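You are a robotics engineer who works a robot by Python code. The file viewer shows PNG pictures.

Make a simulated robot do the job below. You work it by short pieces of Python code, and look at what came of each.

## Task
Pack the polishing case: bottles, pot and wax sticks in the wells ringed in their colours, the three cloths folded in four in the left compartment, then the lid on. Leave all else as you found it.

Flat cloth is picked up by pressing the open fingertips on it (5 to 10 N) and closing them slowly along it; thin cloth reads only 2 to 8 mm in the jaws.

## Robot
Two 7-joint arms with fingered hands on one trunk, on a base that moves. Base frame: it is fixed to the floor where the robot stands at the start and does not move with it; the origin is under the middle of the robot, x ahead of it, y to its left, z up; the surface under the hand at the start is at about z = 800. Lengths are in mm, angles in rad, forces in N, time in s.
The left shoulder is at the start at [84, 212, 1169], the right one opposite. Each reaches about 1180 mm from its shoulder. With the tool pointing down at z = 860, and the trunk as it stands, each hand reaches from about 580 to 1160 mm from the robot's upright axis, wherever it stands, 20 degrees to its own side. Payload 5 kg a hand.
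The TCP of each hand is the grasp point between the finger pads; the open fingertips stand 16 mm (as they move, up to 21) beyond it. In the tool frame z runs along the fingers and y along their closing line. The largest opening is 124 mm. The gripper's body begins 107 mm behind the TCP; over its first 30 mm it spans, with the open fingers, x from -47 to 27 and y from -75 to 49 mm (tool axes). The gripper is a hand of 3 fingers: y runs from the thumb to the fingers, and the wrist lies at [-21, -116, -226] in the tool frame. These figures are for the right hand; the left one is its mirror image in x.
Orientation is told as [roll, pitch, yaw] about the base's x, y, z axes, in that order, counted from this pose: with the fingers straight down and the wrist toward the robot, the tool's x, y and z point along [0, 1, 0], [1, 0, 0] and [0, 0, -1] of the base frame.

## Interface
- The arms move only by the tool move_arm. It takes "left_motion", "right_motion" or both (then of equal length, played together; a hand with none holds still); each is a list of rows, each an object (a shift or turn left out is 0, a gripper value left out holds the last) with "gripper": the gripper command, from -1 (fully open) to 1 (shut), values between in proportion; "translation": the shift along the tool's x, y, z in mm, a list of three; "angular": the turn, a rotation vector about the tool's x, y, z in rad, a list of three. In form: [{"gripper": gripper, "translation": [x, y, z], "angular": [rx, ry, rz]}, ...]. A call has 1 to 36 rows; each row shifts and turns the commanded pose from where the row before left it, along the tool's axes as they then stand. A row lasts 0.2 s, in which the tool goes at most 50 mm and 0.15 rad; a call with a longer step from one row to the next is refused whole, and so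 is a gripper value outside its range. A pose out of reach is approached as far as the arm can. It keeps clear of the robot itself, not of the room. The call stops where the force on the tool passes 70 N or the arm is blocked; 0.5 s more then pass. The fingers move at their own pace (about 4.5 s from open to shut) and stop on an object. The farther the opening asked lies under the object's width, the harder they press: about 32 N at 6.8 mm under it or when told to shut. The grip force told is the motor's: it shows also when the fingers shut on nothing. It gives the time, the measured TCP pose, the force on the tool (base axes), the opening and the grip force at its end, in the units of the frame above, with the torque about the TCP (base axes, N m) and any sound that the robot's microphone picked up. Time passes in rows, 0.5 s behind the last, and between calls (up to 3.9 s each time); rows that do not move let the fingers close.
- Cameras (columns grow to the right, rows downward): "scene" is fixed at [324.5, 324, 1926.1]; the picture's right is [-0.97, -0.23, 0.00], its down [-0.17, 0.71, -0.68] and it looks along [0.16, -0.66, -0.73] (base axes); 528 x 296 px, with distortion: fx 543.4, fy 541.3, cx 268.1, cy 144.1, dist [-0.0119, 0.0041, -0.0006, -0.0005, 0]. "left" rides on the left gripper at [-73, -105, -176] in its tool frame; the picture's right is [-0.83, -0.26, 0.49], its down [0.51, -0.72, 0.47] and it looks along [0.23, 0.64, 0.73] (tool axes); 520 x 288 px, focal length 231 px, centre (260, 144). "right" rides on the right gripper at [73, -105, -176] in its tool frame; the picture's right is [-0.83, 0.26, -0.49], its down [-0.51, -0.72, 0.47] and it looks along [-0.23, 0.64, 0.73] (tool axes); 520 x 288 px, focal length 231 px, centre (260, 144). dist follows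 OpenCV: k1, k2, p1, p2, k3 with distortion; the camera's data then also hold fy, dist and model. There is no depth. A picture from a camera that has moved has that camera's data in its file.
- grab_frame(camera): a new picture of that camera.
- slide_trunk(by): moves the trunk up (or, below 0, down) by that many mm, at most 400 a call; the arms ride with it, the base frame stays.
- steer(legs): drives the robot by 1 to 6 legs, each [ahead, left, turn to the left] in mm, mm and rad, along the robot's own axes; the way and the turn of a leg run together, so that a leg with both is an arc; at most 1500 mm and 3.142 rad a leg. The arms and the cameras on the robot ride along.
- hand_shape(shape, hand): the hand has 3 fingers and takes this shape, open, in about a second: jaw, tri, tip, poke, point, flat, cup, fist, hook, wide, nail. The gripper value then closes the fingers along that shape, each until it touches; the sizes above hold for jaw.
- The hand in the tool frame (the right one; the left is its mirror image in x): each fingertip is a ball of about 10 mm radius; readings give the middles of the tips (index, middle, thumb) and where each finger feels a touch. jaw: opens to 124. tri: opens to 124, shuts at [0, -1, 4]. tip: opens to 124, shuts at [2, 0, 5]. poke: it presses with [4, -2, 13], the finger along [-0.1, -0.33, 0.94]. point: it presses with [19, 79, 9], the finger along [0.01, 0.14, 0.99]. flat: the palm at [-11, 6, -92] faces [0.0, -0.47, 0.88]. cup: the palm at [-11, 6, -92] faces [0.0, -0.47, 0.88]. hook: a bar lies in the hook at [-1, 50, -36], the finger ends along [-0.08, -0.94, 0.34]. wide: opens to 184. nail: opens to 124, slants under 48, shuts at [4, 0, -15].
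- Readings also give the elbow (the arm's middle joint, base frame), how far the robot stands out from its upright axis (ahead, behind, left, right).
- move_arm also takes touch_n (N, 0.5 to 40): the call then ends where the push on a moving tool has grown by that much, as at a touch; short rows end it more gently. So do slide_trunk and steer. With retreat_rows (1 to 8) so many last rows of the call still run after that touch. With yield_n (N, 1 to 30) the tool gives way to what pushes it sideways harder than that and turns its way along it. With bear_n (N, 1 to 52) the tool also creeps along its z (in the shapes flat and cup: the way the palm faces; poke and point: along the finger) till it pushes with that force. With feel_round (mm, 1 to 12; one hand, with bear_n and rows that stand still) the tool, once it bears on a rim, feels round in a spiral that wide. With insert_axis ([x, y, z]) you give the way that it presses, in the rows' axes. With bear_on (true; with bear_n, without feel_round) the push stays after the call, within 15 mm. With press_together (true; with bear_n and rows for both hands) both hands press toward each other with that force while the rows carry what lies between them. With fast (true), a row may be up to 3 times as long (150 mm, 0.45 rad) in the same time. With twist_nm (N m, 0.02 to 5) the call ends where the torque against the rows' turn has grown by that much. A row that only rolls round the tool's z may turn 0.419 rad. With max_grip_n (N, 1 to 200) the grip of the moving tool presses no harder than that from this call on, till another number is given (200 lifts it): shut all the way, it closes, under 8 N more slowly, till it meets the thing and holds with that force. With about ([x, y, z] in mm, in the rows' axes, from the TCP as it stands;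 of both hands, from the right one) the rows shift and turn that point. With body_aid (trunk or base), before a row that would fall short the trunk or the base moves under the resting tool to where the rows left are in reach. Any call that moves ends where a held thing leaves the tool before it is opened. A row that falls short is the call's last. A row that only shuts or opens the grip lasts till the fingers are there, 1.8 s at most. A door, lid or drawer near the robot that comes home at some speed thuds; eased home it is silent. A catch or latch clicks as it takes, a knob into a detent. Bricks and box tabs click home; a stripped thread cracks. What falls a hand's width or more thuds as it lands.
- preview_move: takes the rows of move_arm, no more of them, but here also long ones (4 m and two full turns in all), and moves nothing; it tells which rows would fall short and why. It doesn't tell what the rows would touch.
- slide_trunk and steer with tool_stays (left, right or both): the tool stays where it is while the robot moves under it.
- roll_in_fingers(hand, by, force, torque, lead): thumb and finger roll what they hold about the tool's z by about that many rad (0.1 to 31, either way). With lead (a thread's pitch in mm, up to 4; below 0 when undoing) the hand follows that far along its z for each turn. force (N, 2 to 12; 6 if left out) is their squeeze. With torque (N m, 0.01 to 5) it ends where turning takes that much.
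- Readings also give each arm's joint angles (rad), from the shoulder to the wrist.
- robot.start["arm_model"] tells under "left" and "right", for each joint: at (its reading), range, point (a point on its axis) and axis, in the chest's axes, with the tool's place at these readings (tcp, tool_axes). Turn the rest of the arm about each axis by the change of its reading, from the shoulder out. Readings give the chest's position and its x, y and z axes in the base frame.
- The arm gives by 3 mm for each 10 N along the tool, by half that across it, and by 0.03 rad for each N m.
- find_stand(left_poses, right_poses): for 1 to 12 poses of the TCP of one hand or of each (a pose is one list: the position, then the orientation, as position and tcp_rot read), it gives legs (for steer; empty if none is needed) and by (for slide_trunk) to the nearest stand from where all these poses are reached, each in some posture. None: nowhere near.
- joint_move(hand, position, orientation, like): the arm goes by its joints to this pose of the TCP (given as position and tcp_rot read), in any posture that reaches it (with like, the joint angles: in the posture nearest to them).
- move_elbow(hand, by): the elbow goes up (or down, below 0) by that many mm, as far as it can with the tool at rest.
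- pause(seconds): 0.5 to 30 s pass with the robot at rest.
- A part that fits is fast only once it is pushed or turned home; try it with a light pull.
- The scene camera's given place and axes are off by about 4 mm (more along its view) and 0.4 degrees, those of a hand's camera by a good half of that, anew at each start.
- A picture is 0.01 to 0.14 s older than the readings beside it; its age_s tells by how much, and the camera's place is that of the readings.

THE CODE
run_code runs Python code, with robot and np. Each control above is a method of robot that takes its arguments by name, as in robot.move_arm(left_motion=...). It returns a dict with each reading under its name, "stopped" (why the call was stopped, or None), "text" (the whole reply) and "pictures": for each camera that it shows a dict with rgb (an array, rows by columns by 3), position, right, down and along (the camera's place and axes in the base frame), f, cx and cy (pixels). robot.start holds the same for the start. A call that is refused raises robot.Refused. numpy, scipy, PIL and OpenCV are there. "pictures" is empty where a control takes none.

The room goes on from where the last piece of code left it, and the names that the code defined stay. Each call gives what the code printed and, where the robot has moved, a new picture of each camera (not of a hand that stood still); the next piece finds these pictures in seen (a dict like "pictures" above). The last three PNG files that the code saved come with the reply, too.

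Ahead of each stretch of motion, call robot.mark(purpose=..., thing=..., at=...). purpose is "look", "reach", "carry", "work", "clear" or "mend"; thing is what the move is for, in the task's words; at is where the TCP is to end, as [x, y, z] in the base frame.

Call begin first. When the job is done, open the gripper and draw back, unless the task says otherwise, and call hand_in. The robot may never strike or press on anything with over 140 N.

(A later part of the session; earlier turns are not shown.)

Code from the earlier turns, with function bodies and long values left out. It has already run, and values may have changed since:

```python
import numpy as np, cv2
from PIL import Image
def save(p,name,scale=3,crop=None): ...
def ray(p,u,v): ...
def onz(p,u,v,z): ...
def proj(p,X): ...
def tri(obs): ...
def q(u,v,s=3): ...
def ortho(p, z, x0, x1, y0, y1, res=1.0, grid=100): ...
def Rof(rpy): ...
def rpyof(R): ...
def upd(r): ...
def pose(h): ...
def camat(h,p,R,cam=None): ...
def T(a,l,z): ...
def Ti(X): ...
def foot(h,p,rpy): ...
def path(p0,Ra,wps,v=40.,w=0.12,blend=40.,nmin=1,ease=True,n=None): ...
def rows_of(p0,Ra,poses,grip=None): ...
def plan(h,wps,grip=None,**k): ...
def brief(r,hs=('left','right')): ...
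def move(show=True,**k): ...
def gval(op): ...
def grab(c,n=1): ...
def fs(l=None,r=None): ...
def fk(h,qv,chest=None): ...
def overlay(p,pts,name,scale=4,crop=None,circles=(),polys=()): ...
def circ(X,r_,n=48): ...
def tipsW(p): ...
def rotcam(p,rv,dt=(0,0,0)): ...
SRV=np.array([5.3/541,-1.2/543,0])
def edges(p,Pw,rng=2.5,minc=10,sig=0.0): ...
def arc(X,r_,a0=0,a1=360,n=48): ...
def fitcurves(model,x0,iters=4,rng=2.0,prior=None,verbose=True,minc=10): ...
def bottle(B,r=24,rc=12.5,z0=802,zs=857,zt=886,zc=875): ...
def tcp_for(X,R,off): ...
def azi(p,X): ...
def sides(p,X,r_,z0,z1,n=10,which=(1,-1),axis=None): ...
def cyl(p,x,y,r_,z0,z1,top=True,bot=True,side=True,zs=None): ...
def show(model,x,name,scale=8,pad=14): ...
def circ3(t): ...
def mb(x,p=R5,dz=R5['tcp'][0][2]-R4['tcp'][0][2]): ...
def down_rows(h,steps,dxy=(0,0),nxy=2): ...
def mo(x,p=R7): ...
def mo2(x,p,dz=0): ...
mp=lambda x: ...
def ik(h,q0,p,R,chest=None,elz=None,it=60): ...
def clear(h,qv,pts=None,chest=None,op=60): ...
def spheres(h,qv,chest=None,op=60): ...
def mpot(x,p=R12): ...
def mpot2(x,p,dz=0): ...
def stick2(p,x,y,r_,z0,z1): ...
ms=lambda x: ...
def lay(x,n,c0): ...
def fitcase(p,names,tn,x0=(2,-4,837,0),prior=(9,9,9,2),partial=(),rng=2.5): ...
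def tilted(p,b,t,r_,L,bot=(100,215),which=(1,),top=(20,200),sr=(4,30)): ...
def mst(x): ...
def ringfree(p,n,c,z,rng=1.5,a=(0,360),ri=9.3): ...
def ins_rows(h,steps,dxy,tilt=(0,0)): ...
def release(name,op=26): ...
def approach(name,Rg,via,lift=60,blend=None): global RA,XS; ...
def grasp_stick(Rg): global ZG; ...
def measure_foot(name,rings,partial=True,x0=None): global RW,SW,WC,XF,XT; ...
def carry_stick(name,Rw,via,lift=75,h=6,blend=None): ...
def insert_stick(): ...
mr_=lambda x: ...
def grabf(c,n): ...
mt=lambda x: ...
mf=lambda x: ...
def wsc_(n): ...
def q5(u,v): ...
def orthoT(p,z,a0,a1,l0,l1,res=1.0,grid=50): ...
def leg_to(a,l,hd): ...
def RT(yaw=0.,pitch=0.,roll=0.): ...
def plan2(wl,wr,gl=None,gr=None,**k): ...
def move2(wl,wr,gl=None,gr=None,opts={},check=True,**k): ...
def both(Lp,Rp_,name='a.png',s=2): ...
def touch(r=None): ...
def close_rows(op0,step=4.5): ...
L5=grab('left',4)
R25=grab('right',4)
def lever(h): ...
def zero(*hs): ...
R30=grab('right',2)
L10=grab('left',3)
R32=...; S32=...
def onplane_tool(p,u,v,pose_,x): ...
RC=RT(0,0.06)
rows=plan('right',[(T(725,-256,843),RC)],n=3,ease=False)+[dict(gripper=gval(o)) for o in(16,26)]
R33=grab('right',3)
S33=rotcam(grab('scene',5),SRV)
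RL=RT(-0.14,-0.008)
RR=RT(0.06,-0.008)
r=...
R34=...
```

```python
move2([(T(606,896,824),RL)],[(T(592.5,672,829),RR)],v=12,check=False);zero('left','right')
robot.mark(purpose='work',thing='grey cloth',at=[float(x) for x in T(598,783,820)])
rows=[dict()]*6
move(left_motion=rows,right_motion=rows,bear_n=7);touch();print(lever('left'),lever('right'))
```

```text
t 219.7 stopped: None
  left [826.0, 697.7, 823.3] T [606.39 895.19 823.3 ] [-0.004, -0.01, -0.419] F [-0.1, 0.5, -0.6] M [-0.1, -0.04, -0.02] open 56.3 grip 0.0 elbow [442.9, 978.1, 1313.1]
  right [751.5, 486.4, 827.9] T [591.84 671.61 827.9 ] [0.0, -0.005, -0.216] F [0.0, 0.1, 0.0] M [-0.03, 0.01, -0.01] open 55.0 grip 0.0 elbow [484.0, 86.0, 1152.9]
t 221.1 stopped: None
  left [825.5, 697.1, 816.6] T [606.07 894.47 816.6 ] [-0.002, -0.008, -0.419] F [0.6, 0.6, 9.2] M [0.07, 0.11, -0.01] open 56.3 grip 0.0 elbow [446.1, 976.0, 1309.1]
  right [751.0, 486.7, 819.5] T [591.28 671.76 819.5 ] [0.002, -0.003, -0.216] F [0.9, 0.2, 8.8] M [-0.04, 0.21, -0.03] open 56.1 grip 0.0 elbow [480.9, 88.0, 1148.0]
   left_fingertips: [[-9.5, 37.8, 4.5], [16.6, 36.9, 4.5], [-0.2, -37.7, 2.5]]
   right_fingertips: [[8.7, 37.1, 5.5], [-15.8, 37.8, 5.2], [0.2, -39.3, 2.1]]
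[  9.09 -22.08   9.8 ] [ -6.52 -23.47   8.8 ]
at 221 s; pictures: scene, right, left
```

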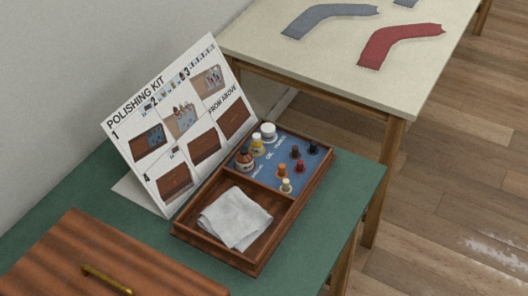

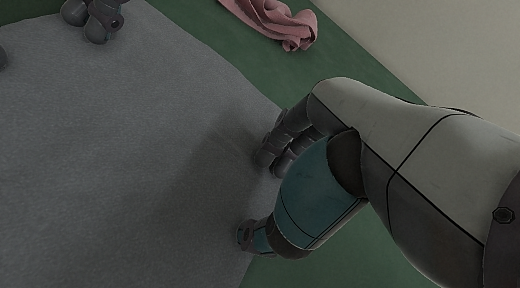

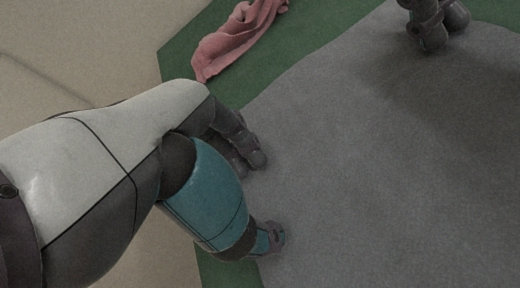

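```python
rows=[dict(angular=[0.005,0,0])]+close_rows(56)
move(left_motion=rows,right_motion=rows,bear_n=7);touch()
L12=grab('left',3);R35=grab('right',3)
Image.fromarray(np.hstack([orthoT(L12,801,420,780,610,970,0.5),orthoT(R35,805,420,780,610,970,0.5)])).save('b.png')
```

```text
t 222.7 stopped: stopped in row 3 (right hand): the held thing left the tool; the commanded pose is now the measured one
  left [826.6, 697.5, 815.4] T [607.02 895.16 815.4 ] [0.0, -0.005, -0.421] F [-0.7, 0.9, 1.2] M [-0.17, -0.08, -0.04] open 28.6 grip 7.1 elbow [446.1, 976.0, 1309.1]
  right [752.7, 486.2, 819.9] T [593.05 671.74 819.9 ] [0.002, -0.005, -0.216] F [1.7, 0.0, 6.9] M [-0.01, 0.23, -0.03] open 47.5 grip 0.0 elbow [480.9, 88.0, 1148.0]
   left_fingertips: [[-10.0, 19.1, 2.5], [15.7, 22.6, 3.2], [-0.3, -17.3, 2.1]]
   right_fingertips: [[7.9, 36.2, 4.7], [-15.6, 35.3, 5.1], [0.4, -33.5, 3.1]]
at 223 s; pictures: scene, right, left, b.png
```

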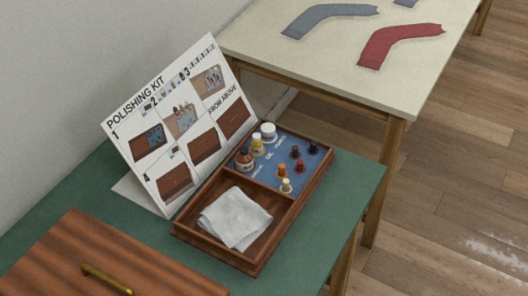

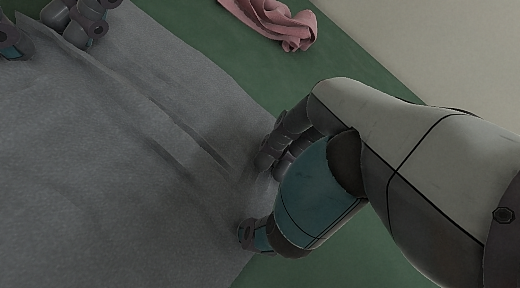

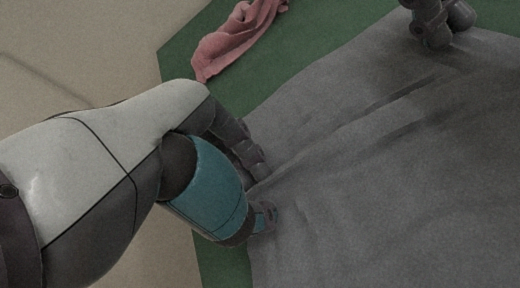

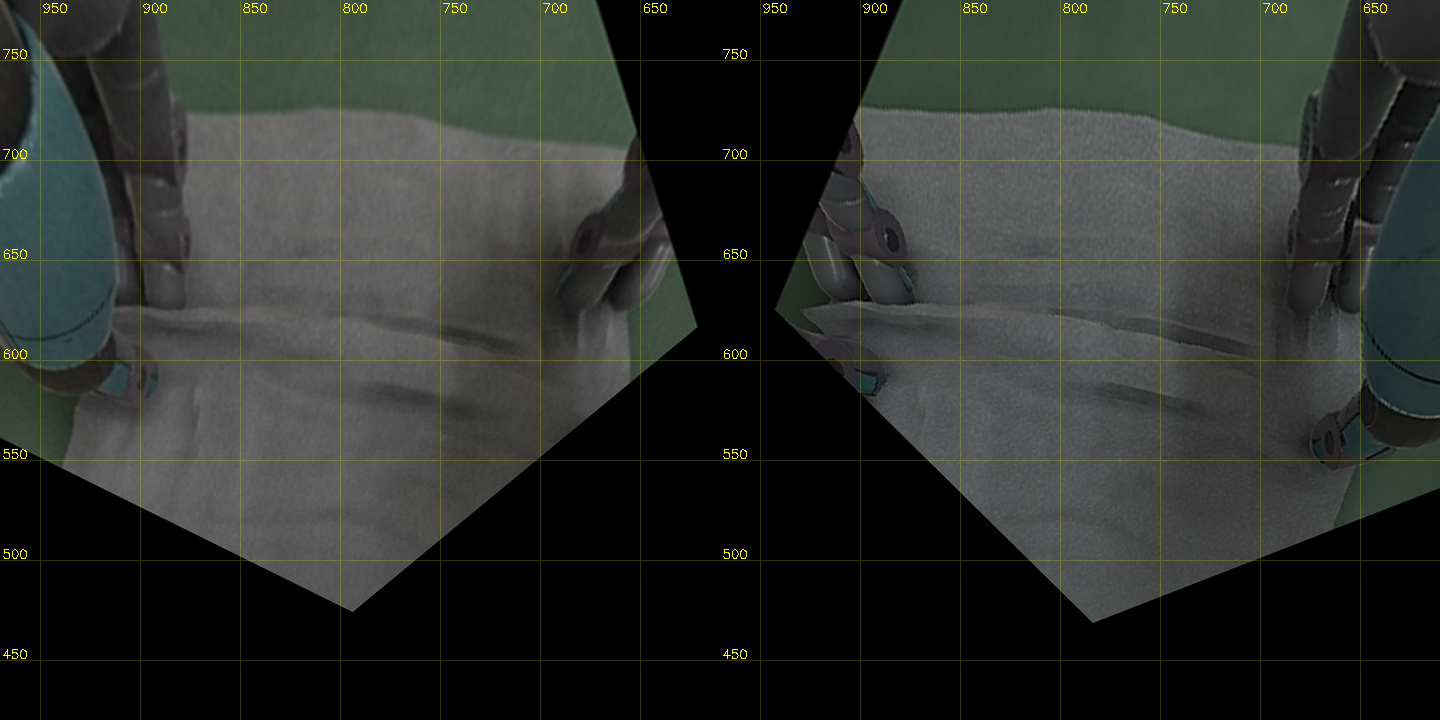

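```python
def flow(pA,zA,pB,zB,a0,a1,l0,l1,res=0.7,win=26,srch=36,step=35):
    def hp(p,z):
        g=orthoT(p,z,a0-80,a1+80,l0-80,l1+80,res,0).astype(np.float32).mean(2);m=g>3
        return (cv2.GaussianBlur(g,(0,0),1.0)-cv2.GaussianBlur(g,(0,0),5))*cv2.erode(m.astype(np.uint8),np.ones((21,21)))
    A=hp(pA,zA);B=hp(pB,zB);w=int(win/res);s=int(srch/res)
    for a in np.arange(a1,a0-1,-step):
        o=[]
        for l in np.arange(l1,l0-1,-step):
            r=int((a1+80-a)/res);c=int((l1+80-l)/res);t=B[r-w:r+w,c-w:c+w].astype(np.float32)
            if (t==0).mean()>0.3: o.append('     --      ');continue
            m=cv2.matchTemplate(A[r-w-s:r+w+s,c-w-s:c+w+s].astype(np.float32),t,cv2.TM_CCOEFF_NORMED);_,v,_,(x,y)=cv2.minMaxLoc(m)
            o.append('%4d,%4d %.2f'%((y-s)*res,(x-s)*res,v))
        print(a,' |'.join(o))
R35=grab('right',10)
print('l:',np.arange(860,689,-35));flow(R34,805,R35,805,505,690,690,860,win=18)
save(R35,'a.png');save(grab('left',6),'b.png',6,(300,0,520,160))
```

```text
l: [860 825 790 755 720]
690  -16,   1 0.64 | -17,   0 0.68 | -18,   0 0.68 | -18,   0 0.65 | -19,   0 0.69
655  -32, -18 0.48 | -15,   2 0.40 | -16,   2 0.41 | -16,   1 0.51 | -18,   1 0.53
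620    4,  12 0.20 |   4, -19 0.18 |  23,  35 0.16 |  10,  23 0.19 | -18,   2 0.27
585   11,  31 0.19 | -23,  21 0.17 |   4,  15 0.19 | -25,  21 0.17 | -24, -23 0.17
550      --       |   9,   8 0.24 |  16, -21 0.20 |  -4,   7 0.19 | -18, -26 0.17
515      --       |     --       |   0,  13 0.27 |  -4,  11 0.25 |  -9, -19 0.19
at 223 s; pictures: a.png, b.png
```

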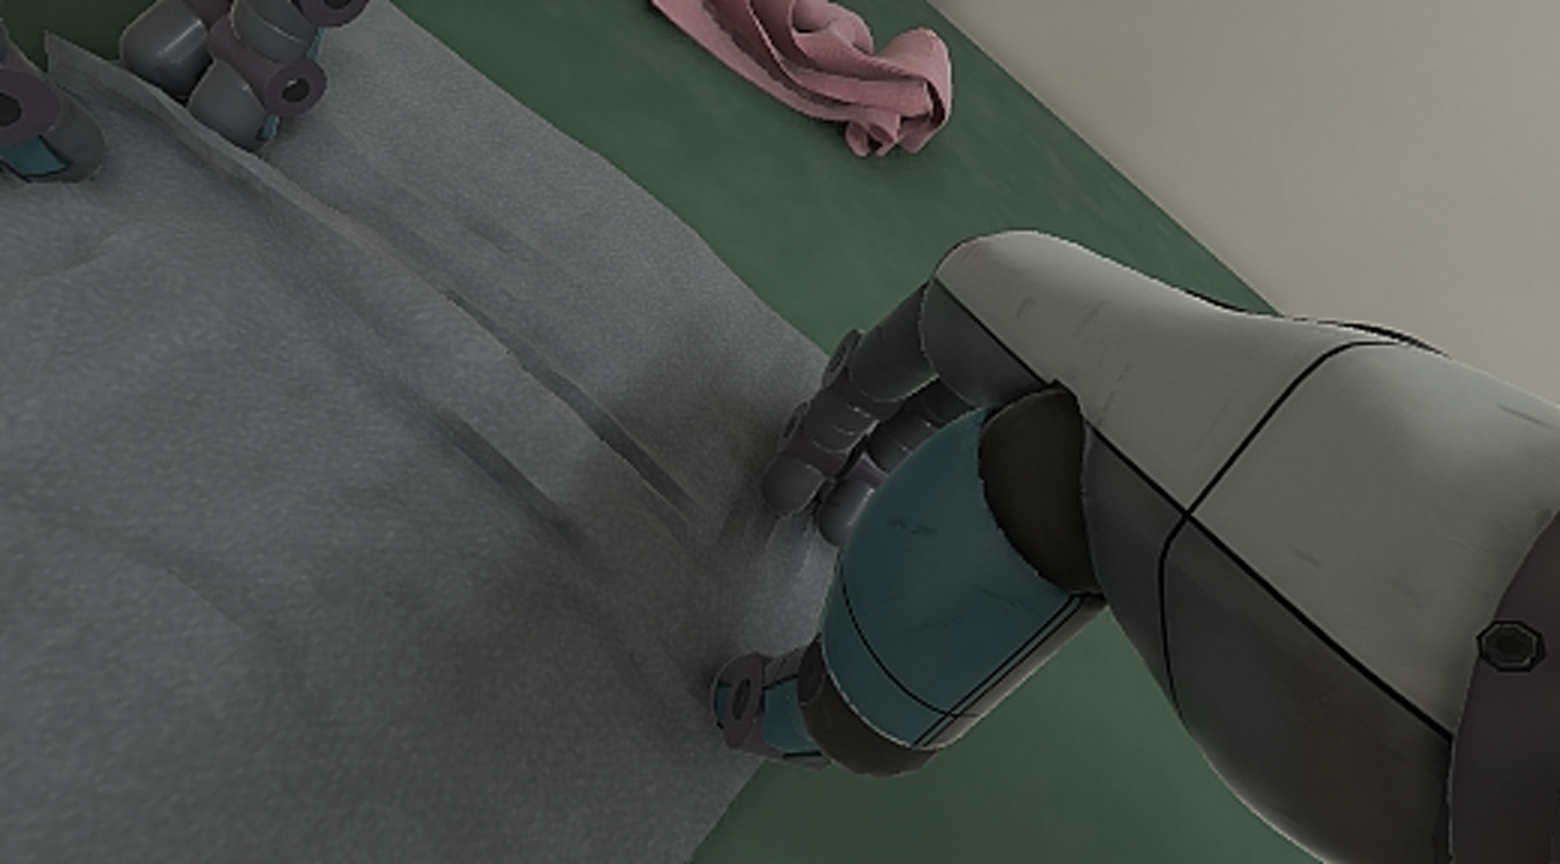

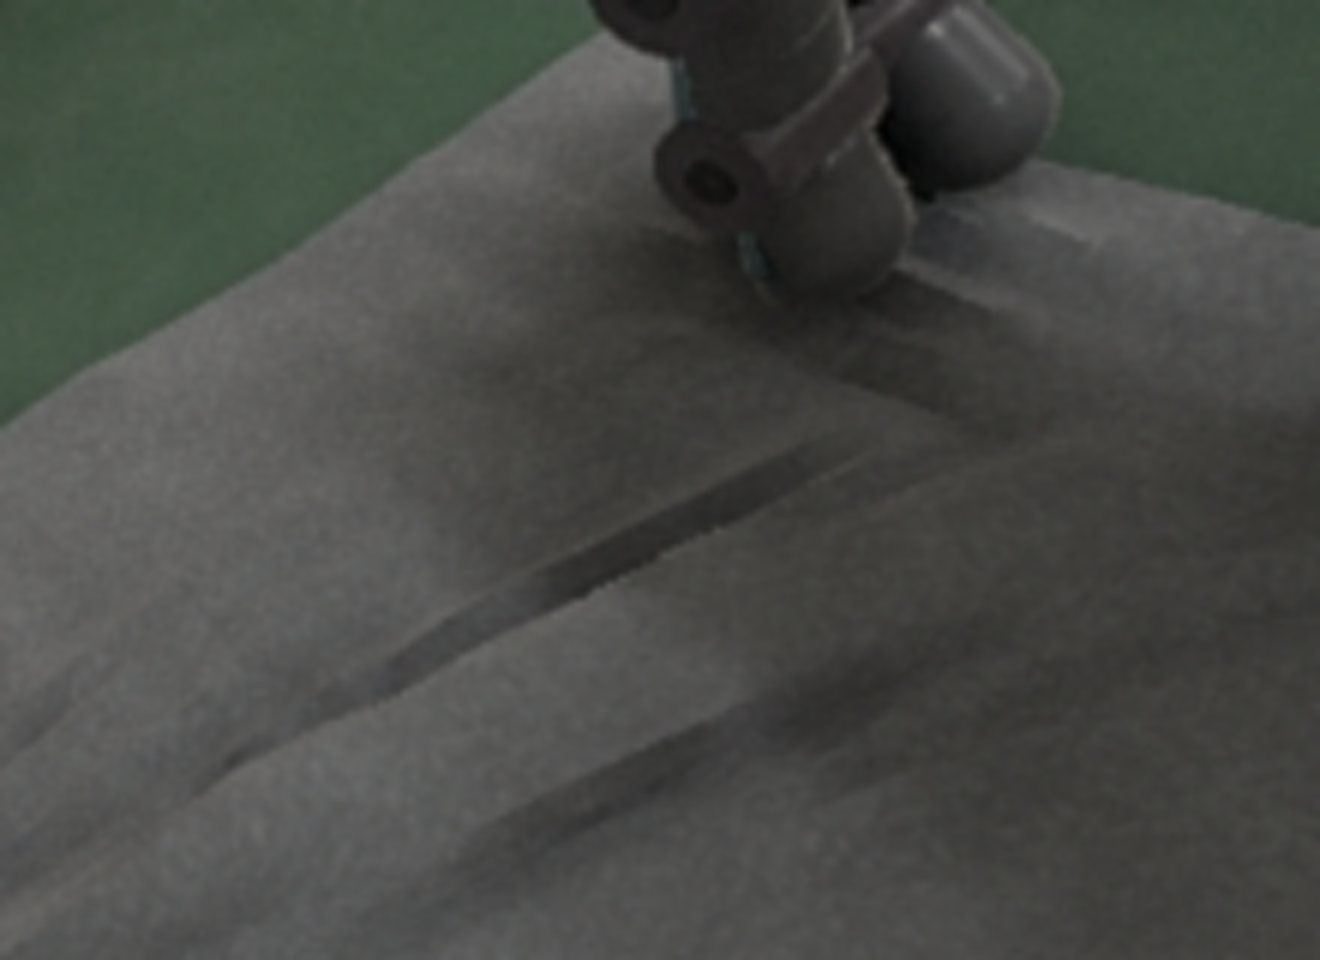

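```python
robot.mark(purpose='mend',thing='grey cloth',at=[float(x) for x in T(573,678,820)])
RR=RT(0.03,-0.003)
move(right_motion=plan('right',[(T(591,672,832),RR),(T(574,678,832),RR),(T(573,679,828),RR)],gval(54),v=8,blend=5));zero('right')
L12=grab('left',4);R35=grab('right',6)
Image.fromarray(np.hstack([orthoT(L12,801,420,780,610,970,0.5),orthoT(R35,805,420,780,610,970,0.5)])).save('b.png')
```

```text
t 225.0 stopped: None
  right [734.5, 498.3, 825.6] T [572.26 678.47 825.6 ] [-0.007, -0.005, -0.244] F [0.2, 0.4, 0.4] M [-0.06, 0.06, -0.03] open 54.0 grip 0.2 elbow [478.9, 96.0, 1142.0]
at 225 s; pictures: scene, right, b.png
```

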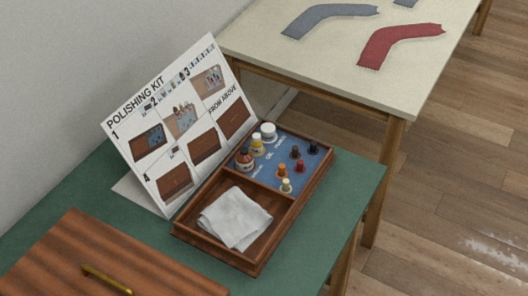

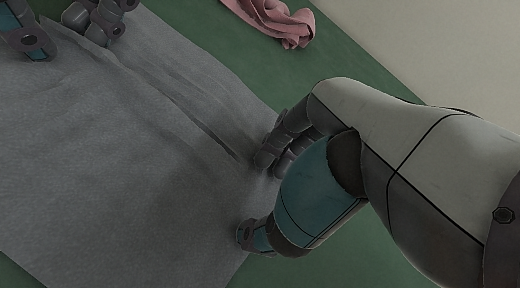

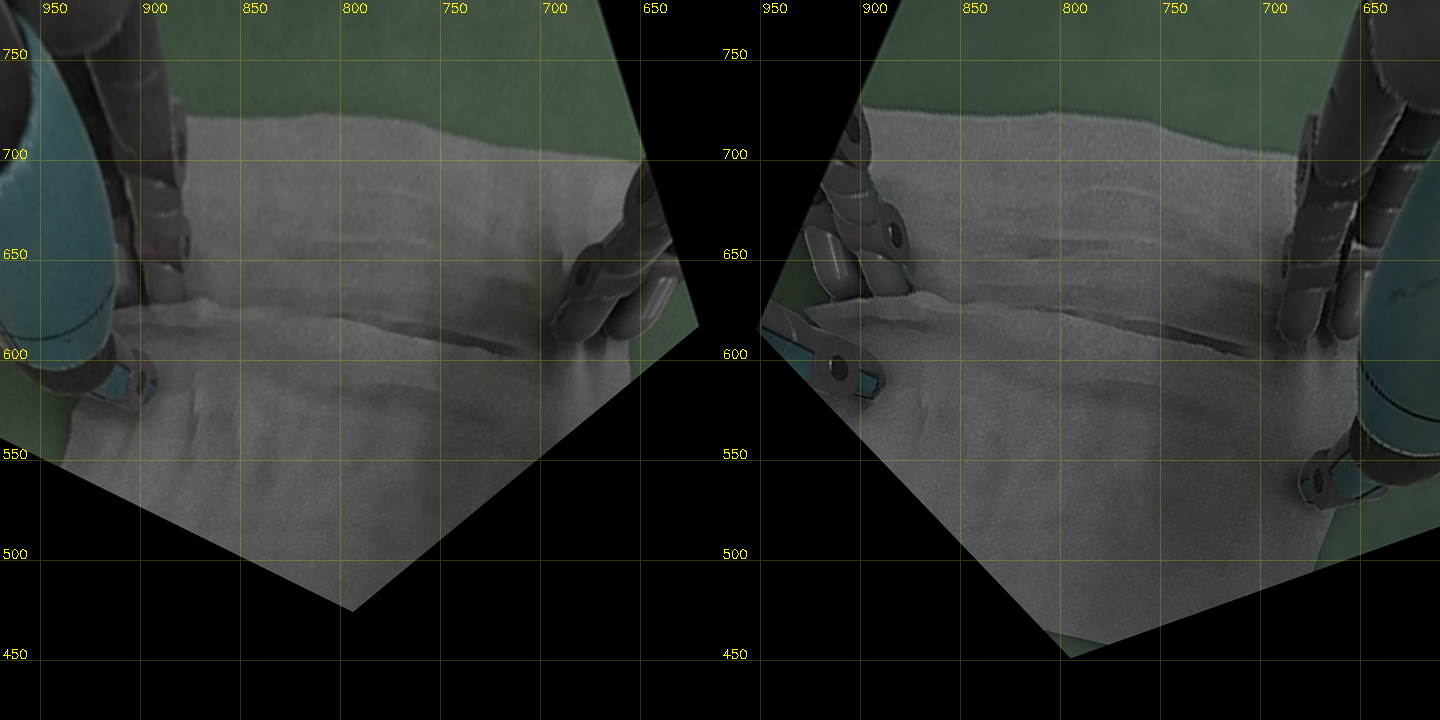

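```python
robot.mark(purpose='work',thing='grey cloth',at=[float(x) for x in T(590,787,820)])
move(right_motion=[dict(translation=[0,-1.5,1])]+[dict()]*4,bear_n=6.5);touch();print(lever('right'))
```

```text
t 226.5 stopped: None
  right [732.9, 499.1, 820.0] T [570.5 678.8 820. ] [0.0, 0.002, -0.243] F [-0.9, 0.2, 6.8] M [0.03, 0.29, 0.0] open 54.2 grip 0.0 elbow [477.0, 96.0, 1138.1]
   left_fingertips: [[-9.3, 20.1, 4.5], [15.1, 20.2, 5.6], [0.2, -20.1, 3.7]]
   left_touch: [-, -, [-4.1, -24.0, 16.7]]
   right_fingertips: [[7.9, 36.2, 4.7], [-16.1, 37.2, 5.6], [-0.6, -37.8, 3.9]]
[  6.07 -35.86   6.4 ]
at 227 s; pictures: scene, right, left
```

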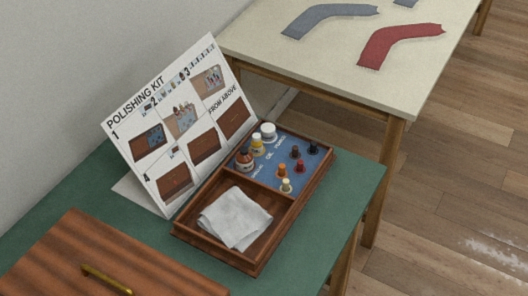

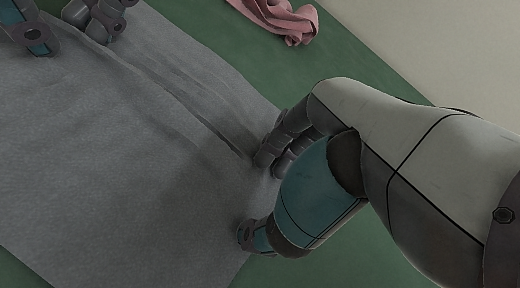

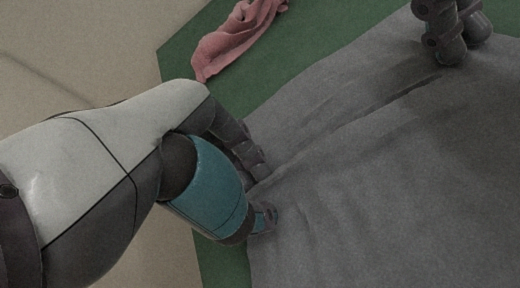

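```python
shut=[dict(gripper=1.0)]*3
move(left_motion=[dict(angular=[0.003,0,0]),dict()]+shut,right_motion=[dict(angular=[0.009,0,0]),dict()]+shut,bear_n=6.5);touch()
L12=grab('left',3);R35=grab('right',3)
Image.fromarray(np.hstack([orthoT(L12,801,420,780,610,970,0.5),orthoT(R35,805,420,780,610,970,0.5)])).save('b.png')
```

```text
t 230.3 stopped: None
  left [826.9, 697.1, 816.4] T [607.41 894.85 816.4 ] [0.0, -0.009, -0.419] F [-0.2, 0.4, 8.7] M [-0.12, -0.04, -0.04] open 0.0 grip 32.3 elbow [445.9, 975.2, 1309.1]
  right [733.5, 499.2, 820.8] T [571.05 679.06 820.8 ] [0.003, 0.0, -0.242] F [0.5, 1.4, 4.7] M [0.0, 0.0, -0.03] open 0.0 grip 32.4 elbow [477.0, 96.0, 1138.1]
   left_fingertips: [[-6.8, 8.7, 4.0], [16.1, 6.0, 3.0], [0.9, -4.4, 1.9]]
   right_fingertips: [[9.3, 4.7, 6.3], [-17.2, 0.5, 2.6], [1.4, -10.7, 3.8]]
at 230 s; pictures: scene, right, left, b.png
```

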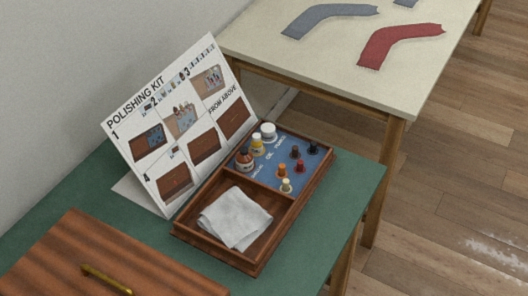

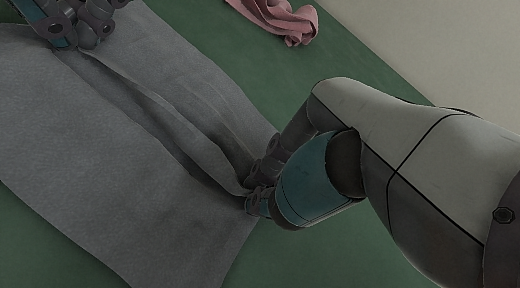

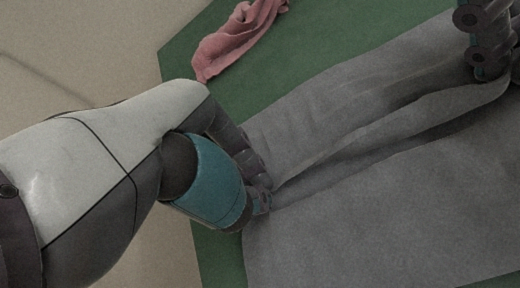

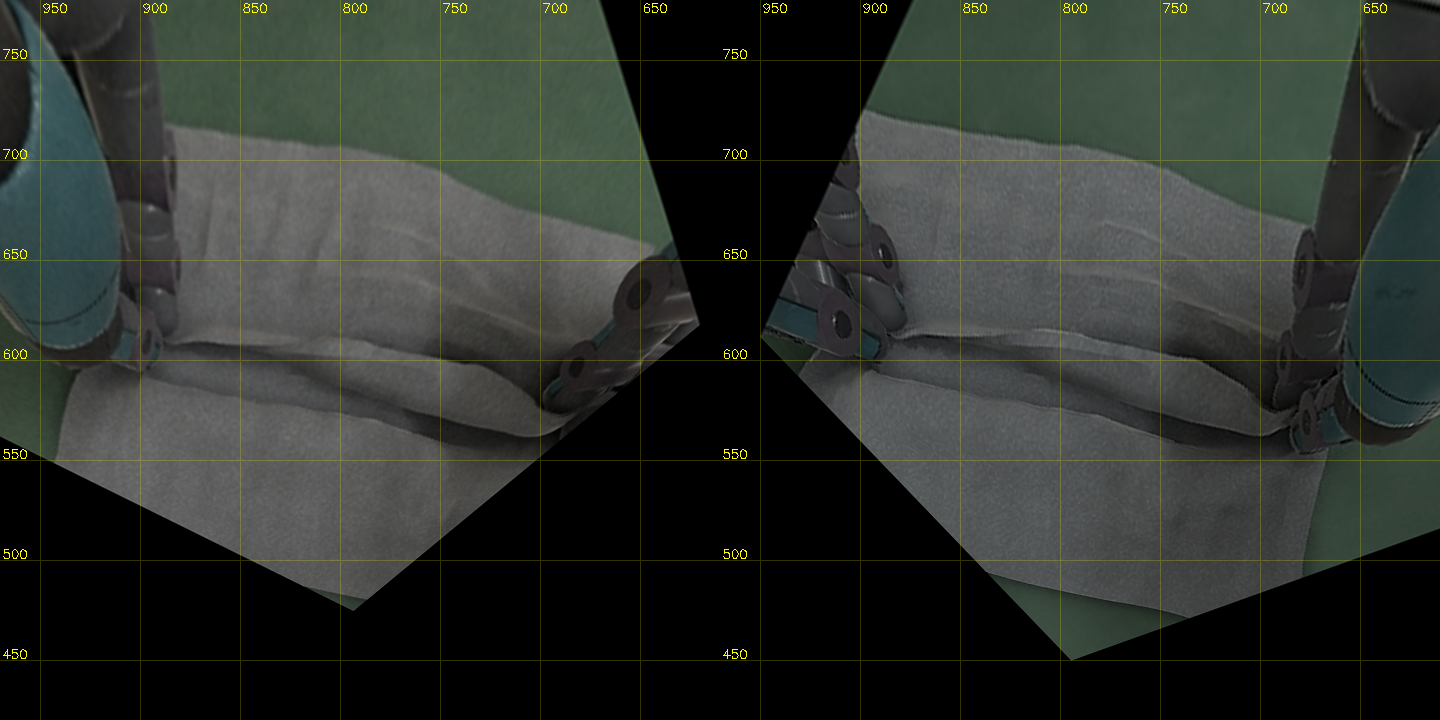

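```python
pl,Rl=pose('left');pr,Rr_=pose('right')
RL=RT(-0.02,0);RR=RT(0.15,0)
r=move2([(pl+T(0,0,60),Rl),(T(590,885,816+150),RL)],[(pr+T(0,0,60),Rr_),(T(582,665,820.5+150),RR)],v=18,blend=30)
L13=grab('left',3);R36=grab('right',3);both(L13,R36,s=3)
```

```text
t 231.8 stopped: stopped in row 5 (left hand): the held thing left the tool; the commanded pose is now the measured one
  left [822.9, 696.2, 884.9] T [603.81 892.9  884.9 ] [0.002, -0.009, -0.4] F [0.0, 0.5, -0.5] M [-0.09, -0.03, -0.04] open 0.0 grip 29.7 elbow [421.0, 994.8, 1333.9]
  right [733.9, 496.0, 889.5] T [572.3  676.09 889.5 ] [-0.002, 0.0, -0.234] F [-0.3, 0.2, 0.2] M [-0.03, 0.0, -0.01] open 0.0 grip 32.5 elbow [491.0, 81.0, 1168.1]
at 232 s; pictures: scene, right, left, a.png
```

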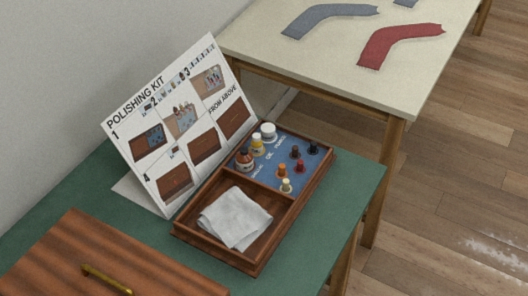

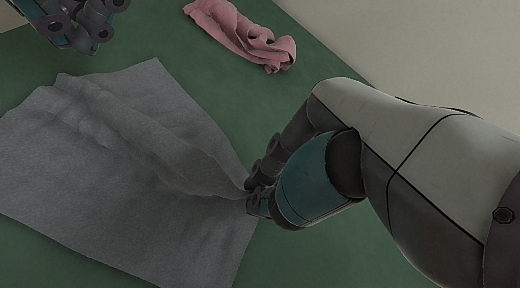

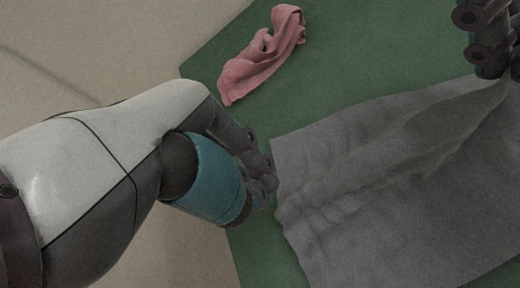

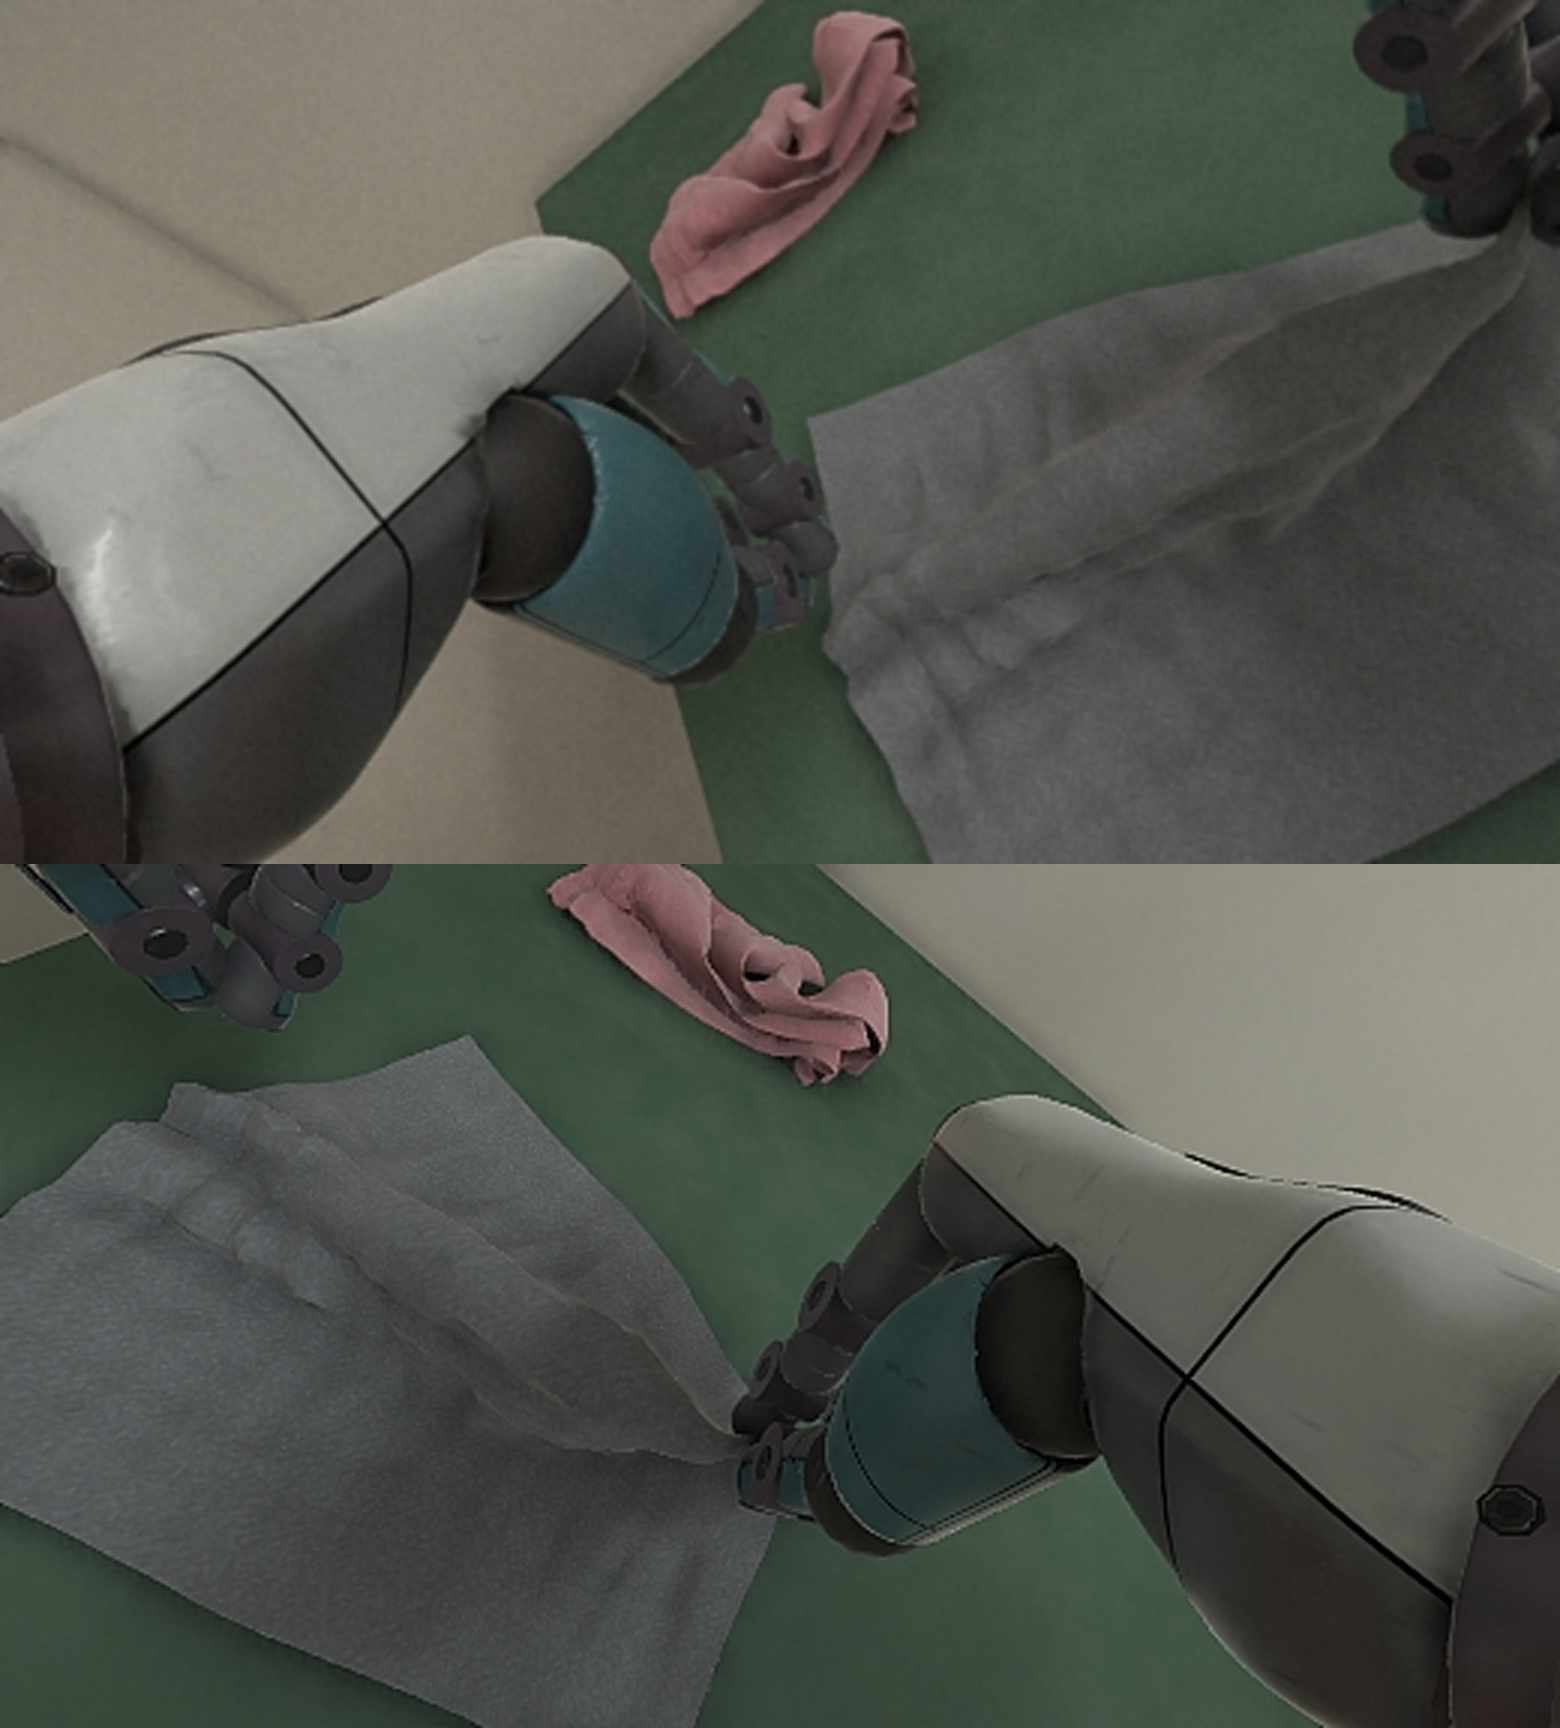

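```python
L13=grab('left',6);R36=grab('right',6)
a=orthoT(L13,803,420,780,610,970,0.5);b=orthoT(R36,807,420,780,610,970,0.5)
Image.fromarray(np.clip(np.hstack([a,b])*1.5,0,255).astype(np.uint8)).save('b.png')
print(Ti(tri([(L13,*q(808,418)),(R36,*q(470,171))])[0]),Ti(tri([(L13,*q(825,648)),(R36,*q(177,220))])[0]),Ti(tri([(L13,*q(848,700)),(R36,*q(125,260))])[0]))
```

```text
[738.45 872.69 791.85] [614.7  911.53 812.48] [596.05 914.94 803.04]
at 232 s; pictures: b.png
```

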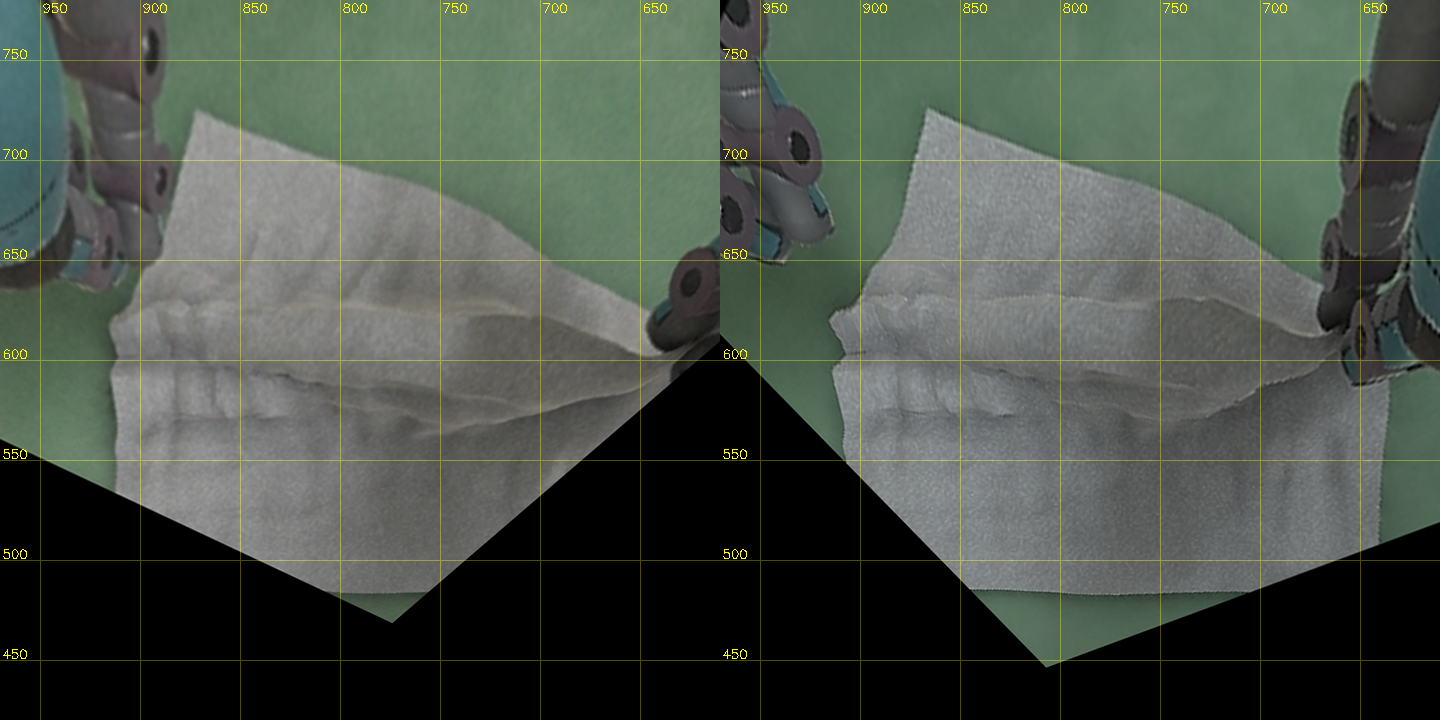

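```python
robot.mark(purpose='mend',thing='grey cloth',at=[float(x) for x in T(607,872,816)])
RL=RT(-0.12,-0.003)
move(left_motion=plan('left',[(T(607,872,862),RL),(T(607,872,824),RL)],gval(60),n=11,blend=15));zero('left');touch()
move(left_motion=[dict()]*6,bear_n=7);touch();print(lever('left'))
L13=grab('left',4);R36=grab('right',4)
a=orthoT(L13,803,420,780,610,970,0.5);b=orthoT(R36,807,420,780,610,970,0.5)
Image.fromarray(np.clip(np.hstack([a,b])*1.5,0,255).astype(np.uint8)).save('b.png')
```

```text
t 234.8 stopped: None
  left [821.5, 675.6, 823.8] T [608.03 872.69 823.8 ] [0.002, -0.005, -0.391] F [0.0, 0.6, -0.5] M [-0.11, -0.03, -0.04] open 60.3 grip 0.1 elbow [447.0, 975.0, 1305.0]
   left_fingertips: [[-9.9, 39.5, 5.6], [16.0, 39.6, 4.8], [-1.0, -41.0, 4.2]]
   right_fingertips: [[9.1, 5.3, 4.1], [-17.2, 0.5, 2.6], [1.4, -10.7, 3.8]]
t 236.6 stopped: None
  left [821.0, 675.2, 815.7] T [607.66 872.17 815.7 ] [0.002, -0.005, -0.391] F [0.2, 1.4, 7.1] M [0.03, 0.06, -0.04] open 60.9 grip 0.1 elbow [449.0, 972.2, 1299.9]
   left_fingertips: [[-8.8, 39.5, 4.0], [15.2, 39.3, 4.3], [0.0, -41.9, 2.9]]
   left_touch: [-, -, [-5.1, -47.4, 15.1]]
   right_fingertips: [[9.1, 5.3, 4.1], [-17.2, 0.5, 2.6], [1.4, -10.7, 3.8]]
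[ 10.88 -17.81   7.6 ]
at 237 s; pictures: scene, left, b.png
```

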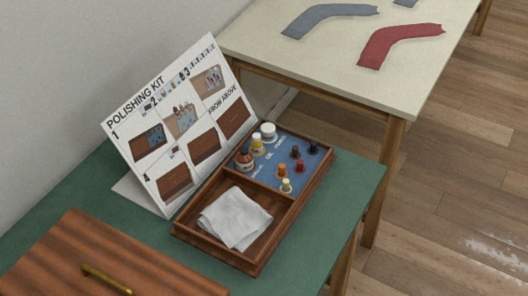

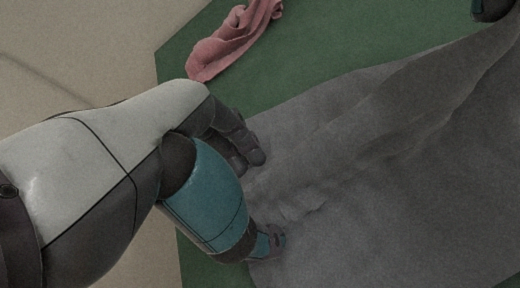

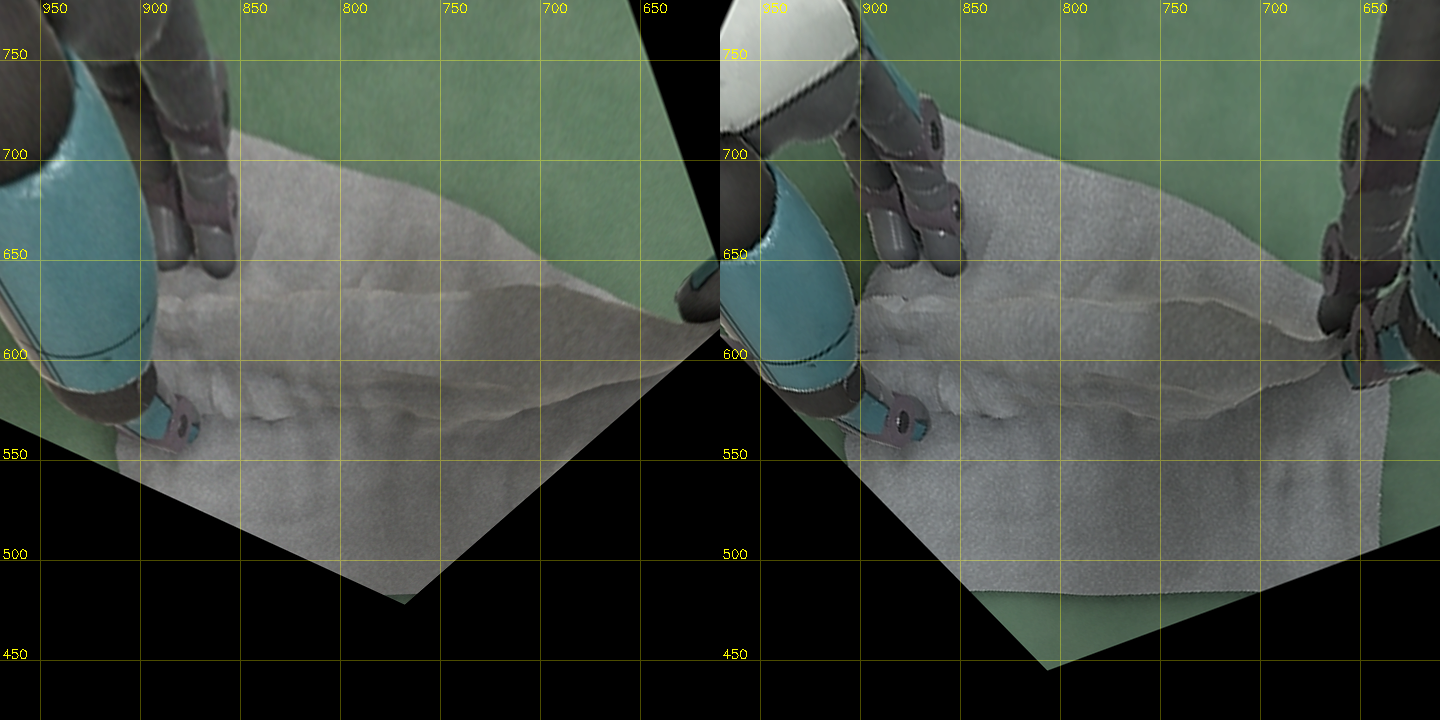

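```python
move(left_motion=[dict(angular=[0.006,0,0]),dict()]+shut,bear_n=7);touch()
L13=grab('left',3);R36=grab('right',3)
a=orthoT(L13,803,420,780,610,970,0.5);b=orthoT(R36,807,420,780,610,970,0.5)
Image.fromarray(np.clip(np.hstack([a,b])*1.5,0,255).astype(np.uint8)).save('b.png')
```

```text
t 240.5 stopped: None
  left [820.5, 675.0, 816.0] T [607.23 871.84 816.  ] [-0.004, 0.002, -0.393] F [-0.9, 2.0, 7.3] M [-0.06, 0.04, -0.03] open 0.0 grip 32.1 elbow [450.2, 972.0, 1300.9]
   left_fingertips: [[-9.1, 2.9, 5.8], [14.8, 1.8, 2.6], [-1.0, -15.7, 3.7]]
   left_touch: [-, -, [-4.5, -20.7, 16.4]]
   right_fingertips: [[9.1, 5.3, 4.1], [-17.2, 0.5, 2.6], [1.4, -10.7, 3.8]]
at 241 s; pictures: scene, left, b.png
```

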